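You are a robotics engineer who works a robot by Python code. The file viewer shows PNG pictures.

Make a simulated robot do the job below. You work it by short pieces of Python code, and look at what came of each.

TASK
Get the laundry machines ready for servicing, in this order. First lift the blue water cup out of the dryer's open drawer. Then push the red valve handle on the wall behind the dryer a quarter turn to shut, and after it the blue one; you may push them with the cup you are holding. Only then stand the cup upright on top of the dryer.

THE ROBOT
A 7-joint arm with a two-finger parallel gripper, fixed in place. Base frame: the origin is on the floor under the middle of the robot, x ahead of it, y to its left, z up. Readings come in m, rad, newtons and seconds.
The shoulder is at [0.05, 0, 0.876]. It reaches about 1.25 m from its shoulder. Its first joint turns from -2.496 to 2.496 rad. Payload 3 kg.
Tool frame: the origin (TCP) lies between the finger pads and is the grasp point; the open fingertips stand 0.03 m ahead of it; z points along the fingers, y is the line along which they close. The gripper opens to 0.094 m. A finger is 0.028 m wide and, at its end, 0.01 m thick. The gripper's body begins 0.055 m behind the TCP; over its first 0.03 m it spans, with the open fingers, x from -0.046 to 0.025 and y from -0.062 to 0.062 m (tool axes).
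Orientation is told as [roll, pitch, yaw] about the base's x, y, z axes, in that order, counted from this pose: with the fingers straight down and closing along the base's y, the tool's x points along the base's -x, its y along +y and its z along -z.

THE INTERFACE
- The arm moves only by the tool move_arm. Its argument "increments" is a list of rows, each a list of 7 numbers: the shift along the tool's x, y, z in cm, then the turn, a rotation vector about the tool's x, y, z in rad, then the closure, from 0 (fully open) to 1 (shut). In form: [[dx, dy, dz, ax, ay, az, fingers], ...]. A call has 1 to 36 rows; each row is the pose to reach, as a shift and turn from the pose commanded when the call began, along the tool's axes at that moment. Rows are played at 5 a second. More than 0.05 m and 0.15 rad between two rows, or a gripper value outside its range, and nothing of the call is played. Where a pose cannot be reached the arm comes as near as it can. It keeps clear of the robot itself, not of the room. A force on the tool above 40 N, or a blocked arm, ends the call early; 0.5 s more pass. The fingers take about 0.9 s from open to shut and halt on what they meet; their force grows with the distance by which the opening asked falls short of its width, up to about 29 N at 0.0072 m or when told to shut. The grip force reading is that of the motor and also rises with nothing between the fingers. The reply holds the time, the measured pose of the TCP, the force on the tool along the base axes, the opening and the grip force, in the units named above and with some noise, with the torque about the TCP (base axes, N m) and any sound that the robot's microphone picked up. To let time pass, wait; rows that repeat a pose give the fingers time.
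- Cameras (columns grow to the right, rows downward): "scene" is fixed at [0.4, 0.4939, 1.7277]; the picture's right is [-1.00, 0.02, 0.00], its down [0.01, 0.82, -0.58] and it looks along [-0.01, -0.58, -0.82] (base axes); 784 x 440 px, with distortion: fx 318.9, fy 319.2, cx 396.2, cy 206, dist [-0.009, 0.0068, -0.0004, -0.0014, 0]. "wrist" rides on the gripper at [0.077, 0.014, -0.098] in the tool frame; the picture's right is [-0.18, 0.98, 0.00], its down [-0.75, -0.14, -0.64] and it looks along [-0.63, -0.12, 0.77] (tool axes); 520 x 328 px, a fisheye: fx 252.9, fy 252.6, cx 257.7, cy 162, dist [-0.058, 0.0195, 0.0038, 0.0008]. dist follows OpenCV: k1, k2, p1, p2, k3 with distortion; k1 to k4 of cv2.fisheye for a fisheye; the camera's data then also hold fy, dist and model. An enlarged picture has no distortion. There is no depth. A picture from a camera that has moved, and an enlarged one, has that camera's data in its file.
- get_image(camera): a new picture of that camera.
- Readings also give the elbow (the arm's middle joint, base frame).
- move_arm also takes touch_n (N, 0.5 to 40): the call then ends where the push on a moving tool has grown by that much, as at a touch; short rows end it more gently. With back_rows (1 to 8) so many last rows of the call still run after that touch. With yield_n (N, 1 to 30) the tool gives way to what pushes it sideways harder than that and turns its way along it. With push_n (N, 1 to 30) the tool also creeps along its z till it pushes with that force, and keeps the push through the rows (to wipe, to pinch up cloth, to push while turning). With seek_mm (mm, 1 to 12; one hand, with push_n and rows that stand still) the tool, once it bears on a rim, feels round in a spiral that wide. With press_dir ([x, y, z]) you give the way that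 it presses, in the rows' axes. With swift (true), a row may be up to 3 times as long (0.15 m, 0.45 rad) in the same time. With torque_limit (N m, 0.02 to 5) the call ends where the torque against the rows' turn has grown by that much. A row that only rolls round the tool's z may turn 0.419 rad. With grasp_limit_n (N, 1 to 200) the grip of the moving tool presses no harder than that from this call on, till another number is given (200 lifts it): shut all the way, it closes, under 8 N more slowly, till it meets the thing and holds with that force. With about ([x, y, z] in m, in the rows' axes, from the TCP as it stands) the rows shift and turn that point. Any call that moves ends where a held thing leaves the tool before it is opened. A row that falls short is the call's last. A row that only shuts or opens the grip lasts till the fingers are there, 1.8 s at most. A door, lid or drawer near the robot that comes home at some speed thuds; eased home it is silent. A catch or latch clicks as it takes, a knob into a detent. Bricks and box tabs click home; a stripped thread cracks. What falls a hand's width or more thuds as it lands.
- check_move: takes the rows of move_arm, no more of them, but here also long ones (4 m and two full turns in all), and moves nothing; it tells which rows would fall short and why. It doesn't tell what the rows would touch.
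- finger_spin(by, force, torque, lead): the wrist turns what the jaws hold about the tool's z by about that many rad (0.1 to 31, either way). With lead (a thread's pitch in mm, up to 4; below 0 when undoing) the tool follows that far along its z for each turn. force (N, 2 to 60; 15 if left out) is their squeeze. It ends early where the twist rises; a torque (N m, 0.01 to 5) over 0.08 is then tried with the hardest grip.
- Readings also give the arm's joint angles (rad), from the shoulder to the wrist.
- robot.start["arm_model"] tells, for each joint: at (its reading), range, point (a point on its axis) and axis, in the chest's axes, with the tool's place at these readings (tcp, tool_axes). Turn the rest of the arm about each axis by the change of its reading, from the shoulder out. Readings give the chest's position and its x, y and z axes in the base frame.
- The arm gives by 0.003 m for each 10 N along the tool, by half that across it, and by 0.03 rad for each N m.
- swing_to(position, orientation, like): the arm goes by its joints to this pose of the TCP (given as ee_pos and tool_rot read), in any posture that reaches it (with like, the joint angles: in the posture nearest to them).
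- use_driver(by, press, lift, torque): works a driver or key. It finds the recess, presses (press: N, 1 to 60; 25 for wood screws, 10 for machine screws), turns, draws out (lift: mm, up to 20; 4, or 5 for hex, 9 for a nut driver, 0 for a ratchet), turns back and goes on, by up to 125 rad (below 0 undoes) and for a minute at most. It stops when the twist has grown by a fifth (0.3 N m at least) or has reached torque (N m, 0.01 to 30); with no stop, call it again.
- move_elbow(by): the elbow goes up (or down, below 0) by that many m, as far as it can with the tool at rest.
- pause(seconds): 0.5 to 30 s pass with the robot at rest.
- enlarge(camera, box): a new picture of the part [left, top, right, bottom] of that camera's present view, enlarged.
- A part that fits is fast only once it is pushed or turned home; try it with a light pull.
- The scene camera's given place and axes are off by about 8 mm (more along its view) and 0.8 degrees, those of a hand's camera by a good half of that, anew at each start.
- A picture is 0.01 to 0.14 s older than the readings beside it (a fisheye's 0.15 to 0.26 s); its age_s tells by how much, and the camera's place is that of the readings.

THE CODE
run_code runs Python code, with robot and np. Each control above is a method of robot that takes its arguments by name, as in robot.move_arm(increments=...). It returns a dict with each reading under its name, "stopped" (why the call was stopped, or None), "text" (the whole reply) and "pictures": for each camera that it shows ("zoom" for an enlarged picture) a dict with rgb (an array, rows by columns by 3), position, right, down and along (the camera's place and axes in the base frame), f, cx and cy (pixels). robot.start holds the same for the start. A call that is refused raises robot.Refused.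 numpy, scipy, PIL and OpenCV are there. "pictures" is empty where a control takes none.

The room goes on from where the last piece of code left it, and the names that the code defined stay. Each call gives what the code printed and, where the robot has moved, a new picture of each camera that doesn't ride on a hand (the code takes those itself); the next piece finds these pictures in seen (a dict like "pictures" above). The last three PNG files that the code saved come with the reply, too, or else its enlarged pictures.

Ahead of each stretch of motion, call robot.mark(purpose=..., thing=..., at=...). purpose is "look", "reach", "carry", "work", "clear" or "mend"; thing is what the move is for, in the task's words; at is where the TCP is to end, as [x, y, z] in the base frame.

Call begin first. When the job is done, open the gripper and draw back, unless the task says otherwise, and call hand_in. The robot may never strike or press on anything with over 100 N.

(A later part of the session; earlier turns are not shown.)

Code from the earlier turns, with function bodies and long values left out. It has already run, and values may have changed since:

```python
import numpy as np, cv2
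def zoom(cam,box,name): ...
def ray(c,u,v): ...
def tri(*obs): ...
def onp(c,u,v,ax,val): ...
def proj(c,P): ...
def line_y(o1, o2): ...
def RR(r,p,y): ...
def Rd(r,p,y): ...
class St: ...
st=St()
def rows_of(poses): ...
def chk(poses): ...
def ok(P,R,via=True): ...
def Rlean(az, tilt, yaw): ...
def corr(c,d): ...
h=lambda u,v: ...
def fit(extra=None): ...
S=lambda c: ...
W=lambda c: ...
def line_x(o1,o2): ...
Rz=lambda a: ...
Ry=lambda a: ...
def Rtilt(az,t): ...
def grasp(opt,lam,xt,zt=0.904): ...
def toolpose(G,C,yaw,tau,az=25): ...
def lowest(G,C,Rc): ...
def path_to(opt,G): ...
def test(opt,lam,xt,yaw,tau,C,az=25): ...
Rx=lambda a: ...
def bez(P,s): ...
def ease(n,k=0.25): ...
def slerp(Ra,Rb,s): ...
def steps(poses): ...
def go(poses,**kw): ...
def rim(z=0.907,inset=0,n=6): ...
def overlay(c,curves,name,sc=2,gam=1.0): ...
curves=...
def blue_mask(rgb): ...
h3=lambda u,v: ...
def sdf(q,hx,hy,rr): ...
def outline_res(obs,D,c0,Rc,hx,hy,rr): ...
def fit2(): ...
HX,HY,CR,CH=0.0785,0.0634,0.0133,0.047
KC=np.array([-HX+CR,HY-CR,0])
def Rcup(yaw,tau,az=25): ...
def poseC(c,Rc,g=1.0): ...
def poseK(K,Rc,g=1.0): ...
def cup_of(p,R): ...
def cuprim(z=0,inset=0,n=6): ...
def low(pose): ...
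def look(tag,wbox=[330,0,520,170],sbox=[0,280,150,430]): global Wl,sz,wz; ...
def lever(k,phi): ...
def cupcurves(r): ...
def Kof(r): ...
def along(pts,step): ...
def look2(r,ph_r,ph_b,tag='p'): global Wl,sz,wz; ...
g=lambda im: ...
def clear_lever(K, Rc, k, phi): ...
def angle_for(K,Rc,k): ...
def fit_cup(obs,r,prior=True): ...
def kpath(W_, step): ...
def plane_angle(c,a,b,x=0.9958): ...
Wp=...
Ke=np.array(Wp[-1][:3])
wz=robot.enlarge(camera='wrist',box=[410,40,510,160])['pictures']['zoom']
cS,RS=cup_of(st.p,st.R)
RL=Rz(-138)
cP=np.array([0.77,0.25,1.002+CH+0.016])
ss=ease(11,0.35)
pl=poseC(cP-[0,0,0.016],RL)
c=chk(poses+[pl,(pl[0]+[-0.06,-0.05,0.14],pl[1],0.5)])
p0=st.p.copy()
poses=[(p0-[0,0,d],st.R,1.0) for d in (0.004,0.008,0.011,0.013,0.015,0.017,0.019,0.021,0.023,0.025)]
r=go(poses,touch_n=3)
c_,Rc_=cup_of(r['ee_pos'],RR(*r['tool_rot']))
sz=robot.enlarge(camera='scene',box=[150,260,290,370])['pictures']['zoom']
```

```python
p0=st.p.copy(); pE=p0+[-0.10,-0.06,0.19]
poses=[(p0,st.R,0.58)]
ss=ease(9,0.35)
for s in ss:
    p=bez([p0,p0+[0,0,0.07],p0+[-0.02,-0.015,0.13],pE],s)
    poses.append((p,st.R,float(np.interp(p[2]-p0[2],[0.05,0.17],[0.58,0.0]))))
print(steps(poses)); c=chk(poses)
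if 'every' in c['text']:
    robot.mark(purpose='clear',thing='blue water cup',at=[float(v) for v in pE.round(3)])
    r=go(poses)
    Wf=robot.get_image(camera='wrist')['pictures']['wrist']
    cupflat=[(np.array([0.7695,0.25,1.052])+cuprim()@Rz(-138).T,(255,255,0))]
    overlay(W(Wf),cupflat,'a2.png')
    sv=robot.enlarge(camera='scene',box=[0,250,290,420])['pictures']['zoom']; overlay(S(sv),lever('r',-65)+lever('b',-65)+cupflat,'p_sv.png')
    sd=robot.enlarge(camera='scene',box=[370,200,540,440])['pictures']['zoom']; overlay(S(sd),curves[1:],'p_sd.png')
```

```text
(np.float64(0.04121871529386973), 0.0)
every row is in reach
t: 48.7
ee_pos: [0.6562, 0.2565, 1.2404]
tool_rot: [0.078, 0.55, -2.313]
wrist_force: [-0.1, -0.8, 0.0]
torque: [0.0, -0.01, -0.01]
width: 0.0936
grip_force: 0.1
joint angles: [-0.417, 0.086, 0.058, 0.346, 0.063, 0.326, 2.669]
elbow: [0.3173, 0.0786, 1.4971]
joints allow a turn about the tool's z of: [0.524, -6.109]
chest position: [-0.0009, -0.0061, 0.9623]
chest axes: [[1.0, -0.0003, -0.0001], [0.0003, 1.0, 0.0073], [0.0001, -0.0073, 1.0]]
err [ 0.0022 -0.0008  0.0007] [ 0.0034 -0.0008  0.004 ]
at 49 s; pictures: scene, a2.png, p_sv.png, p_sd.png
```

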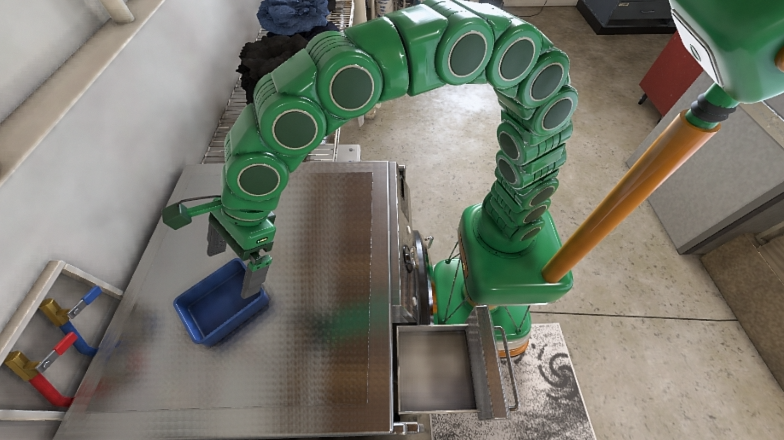

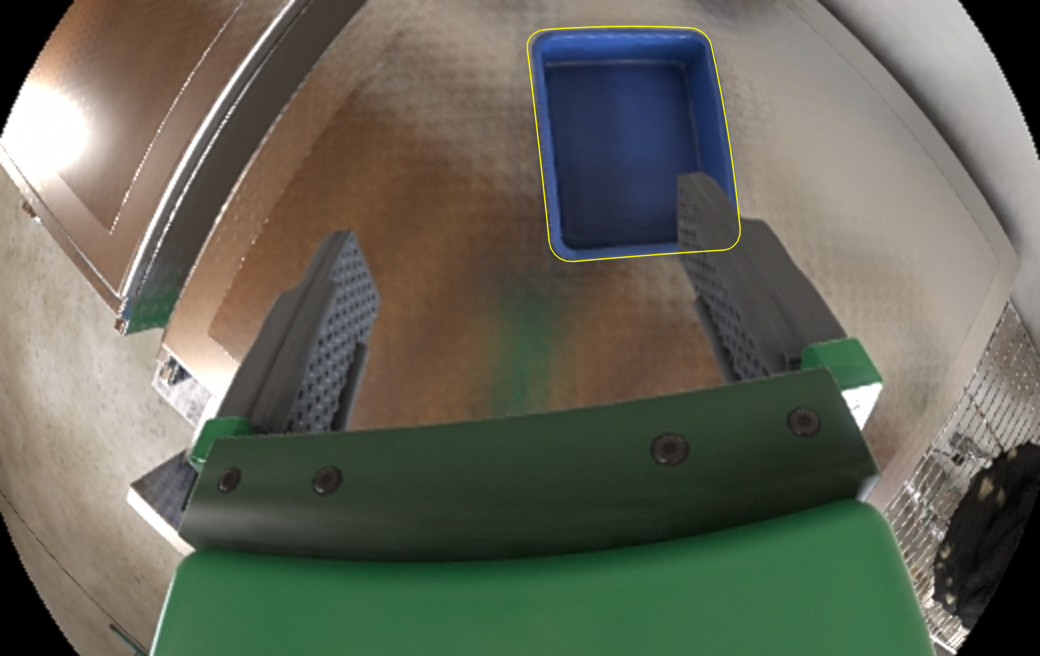

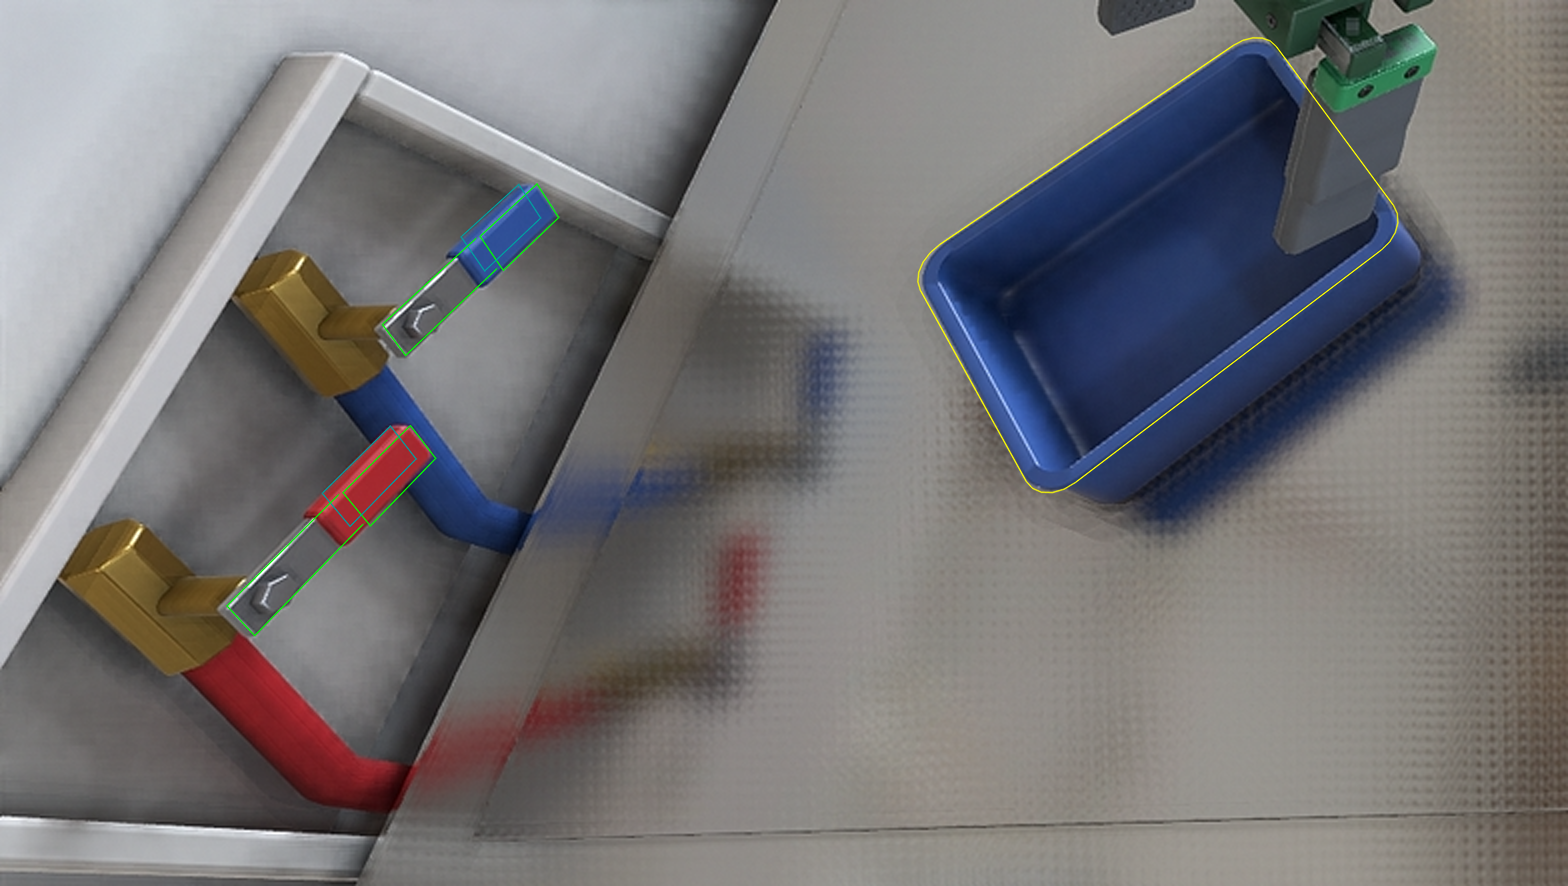

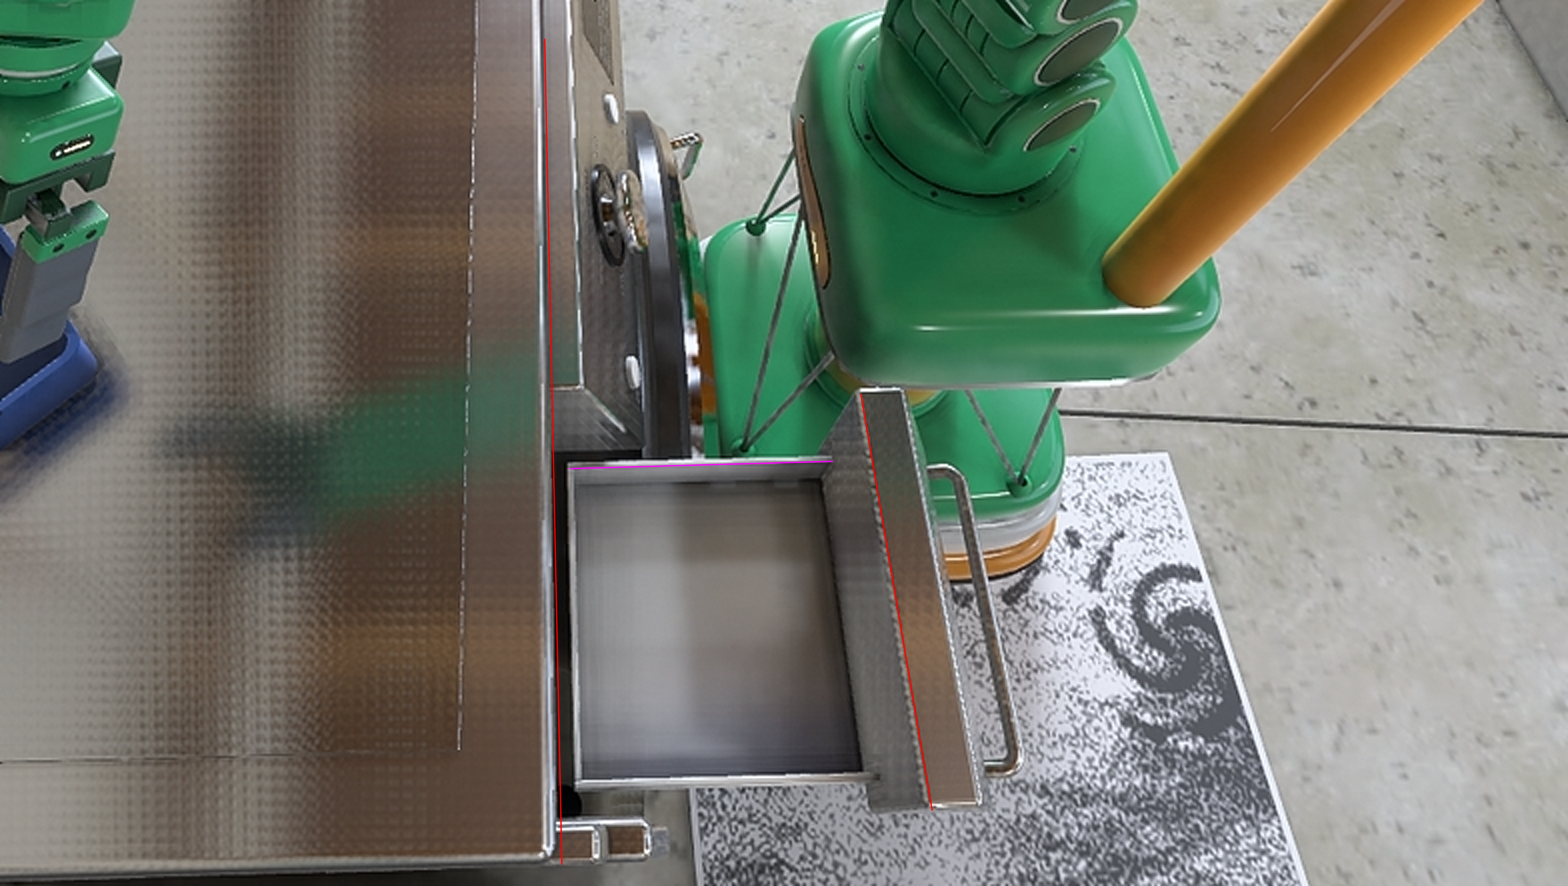

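Request:
hand_in()

```text
Handed in.
```

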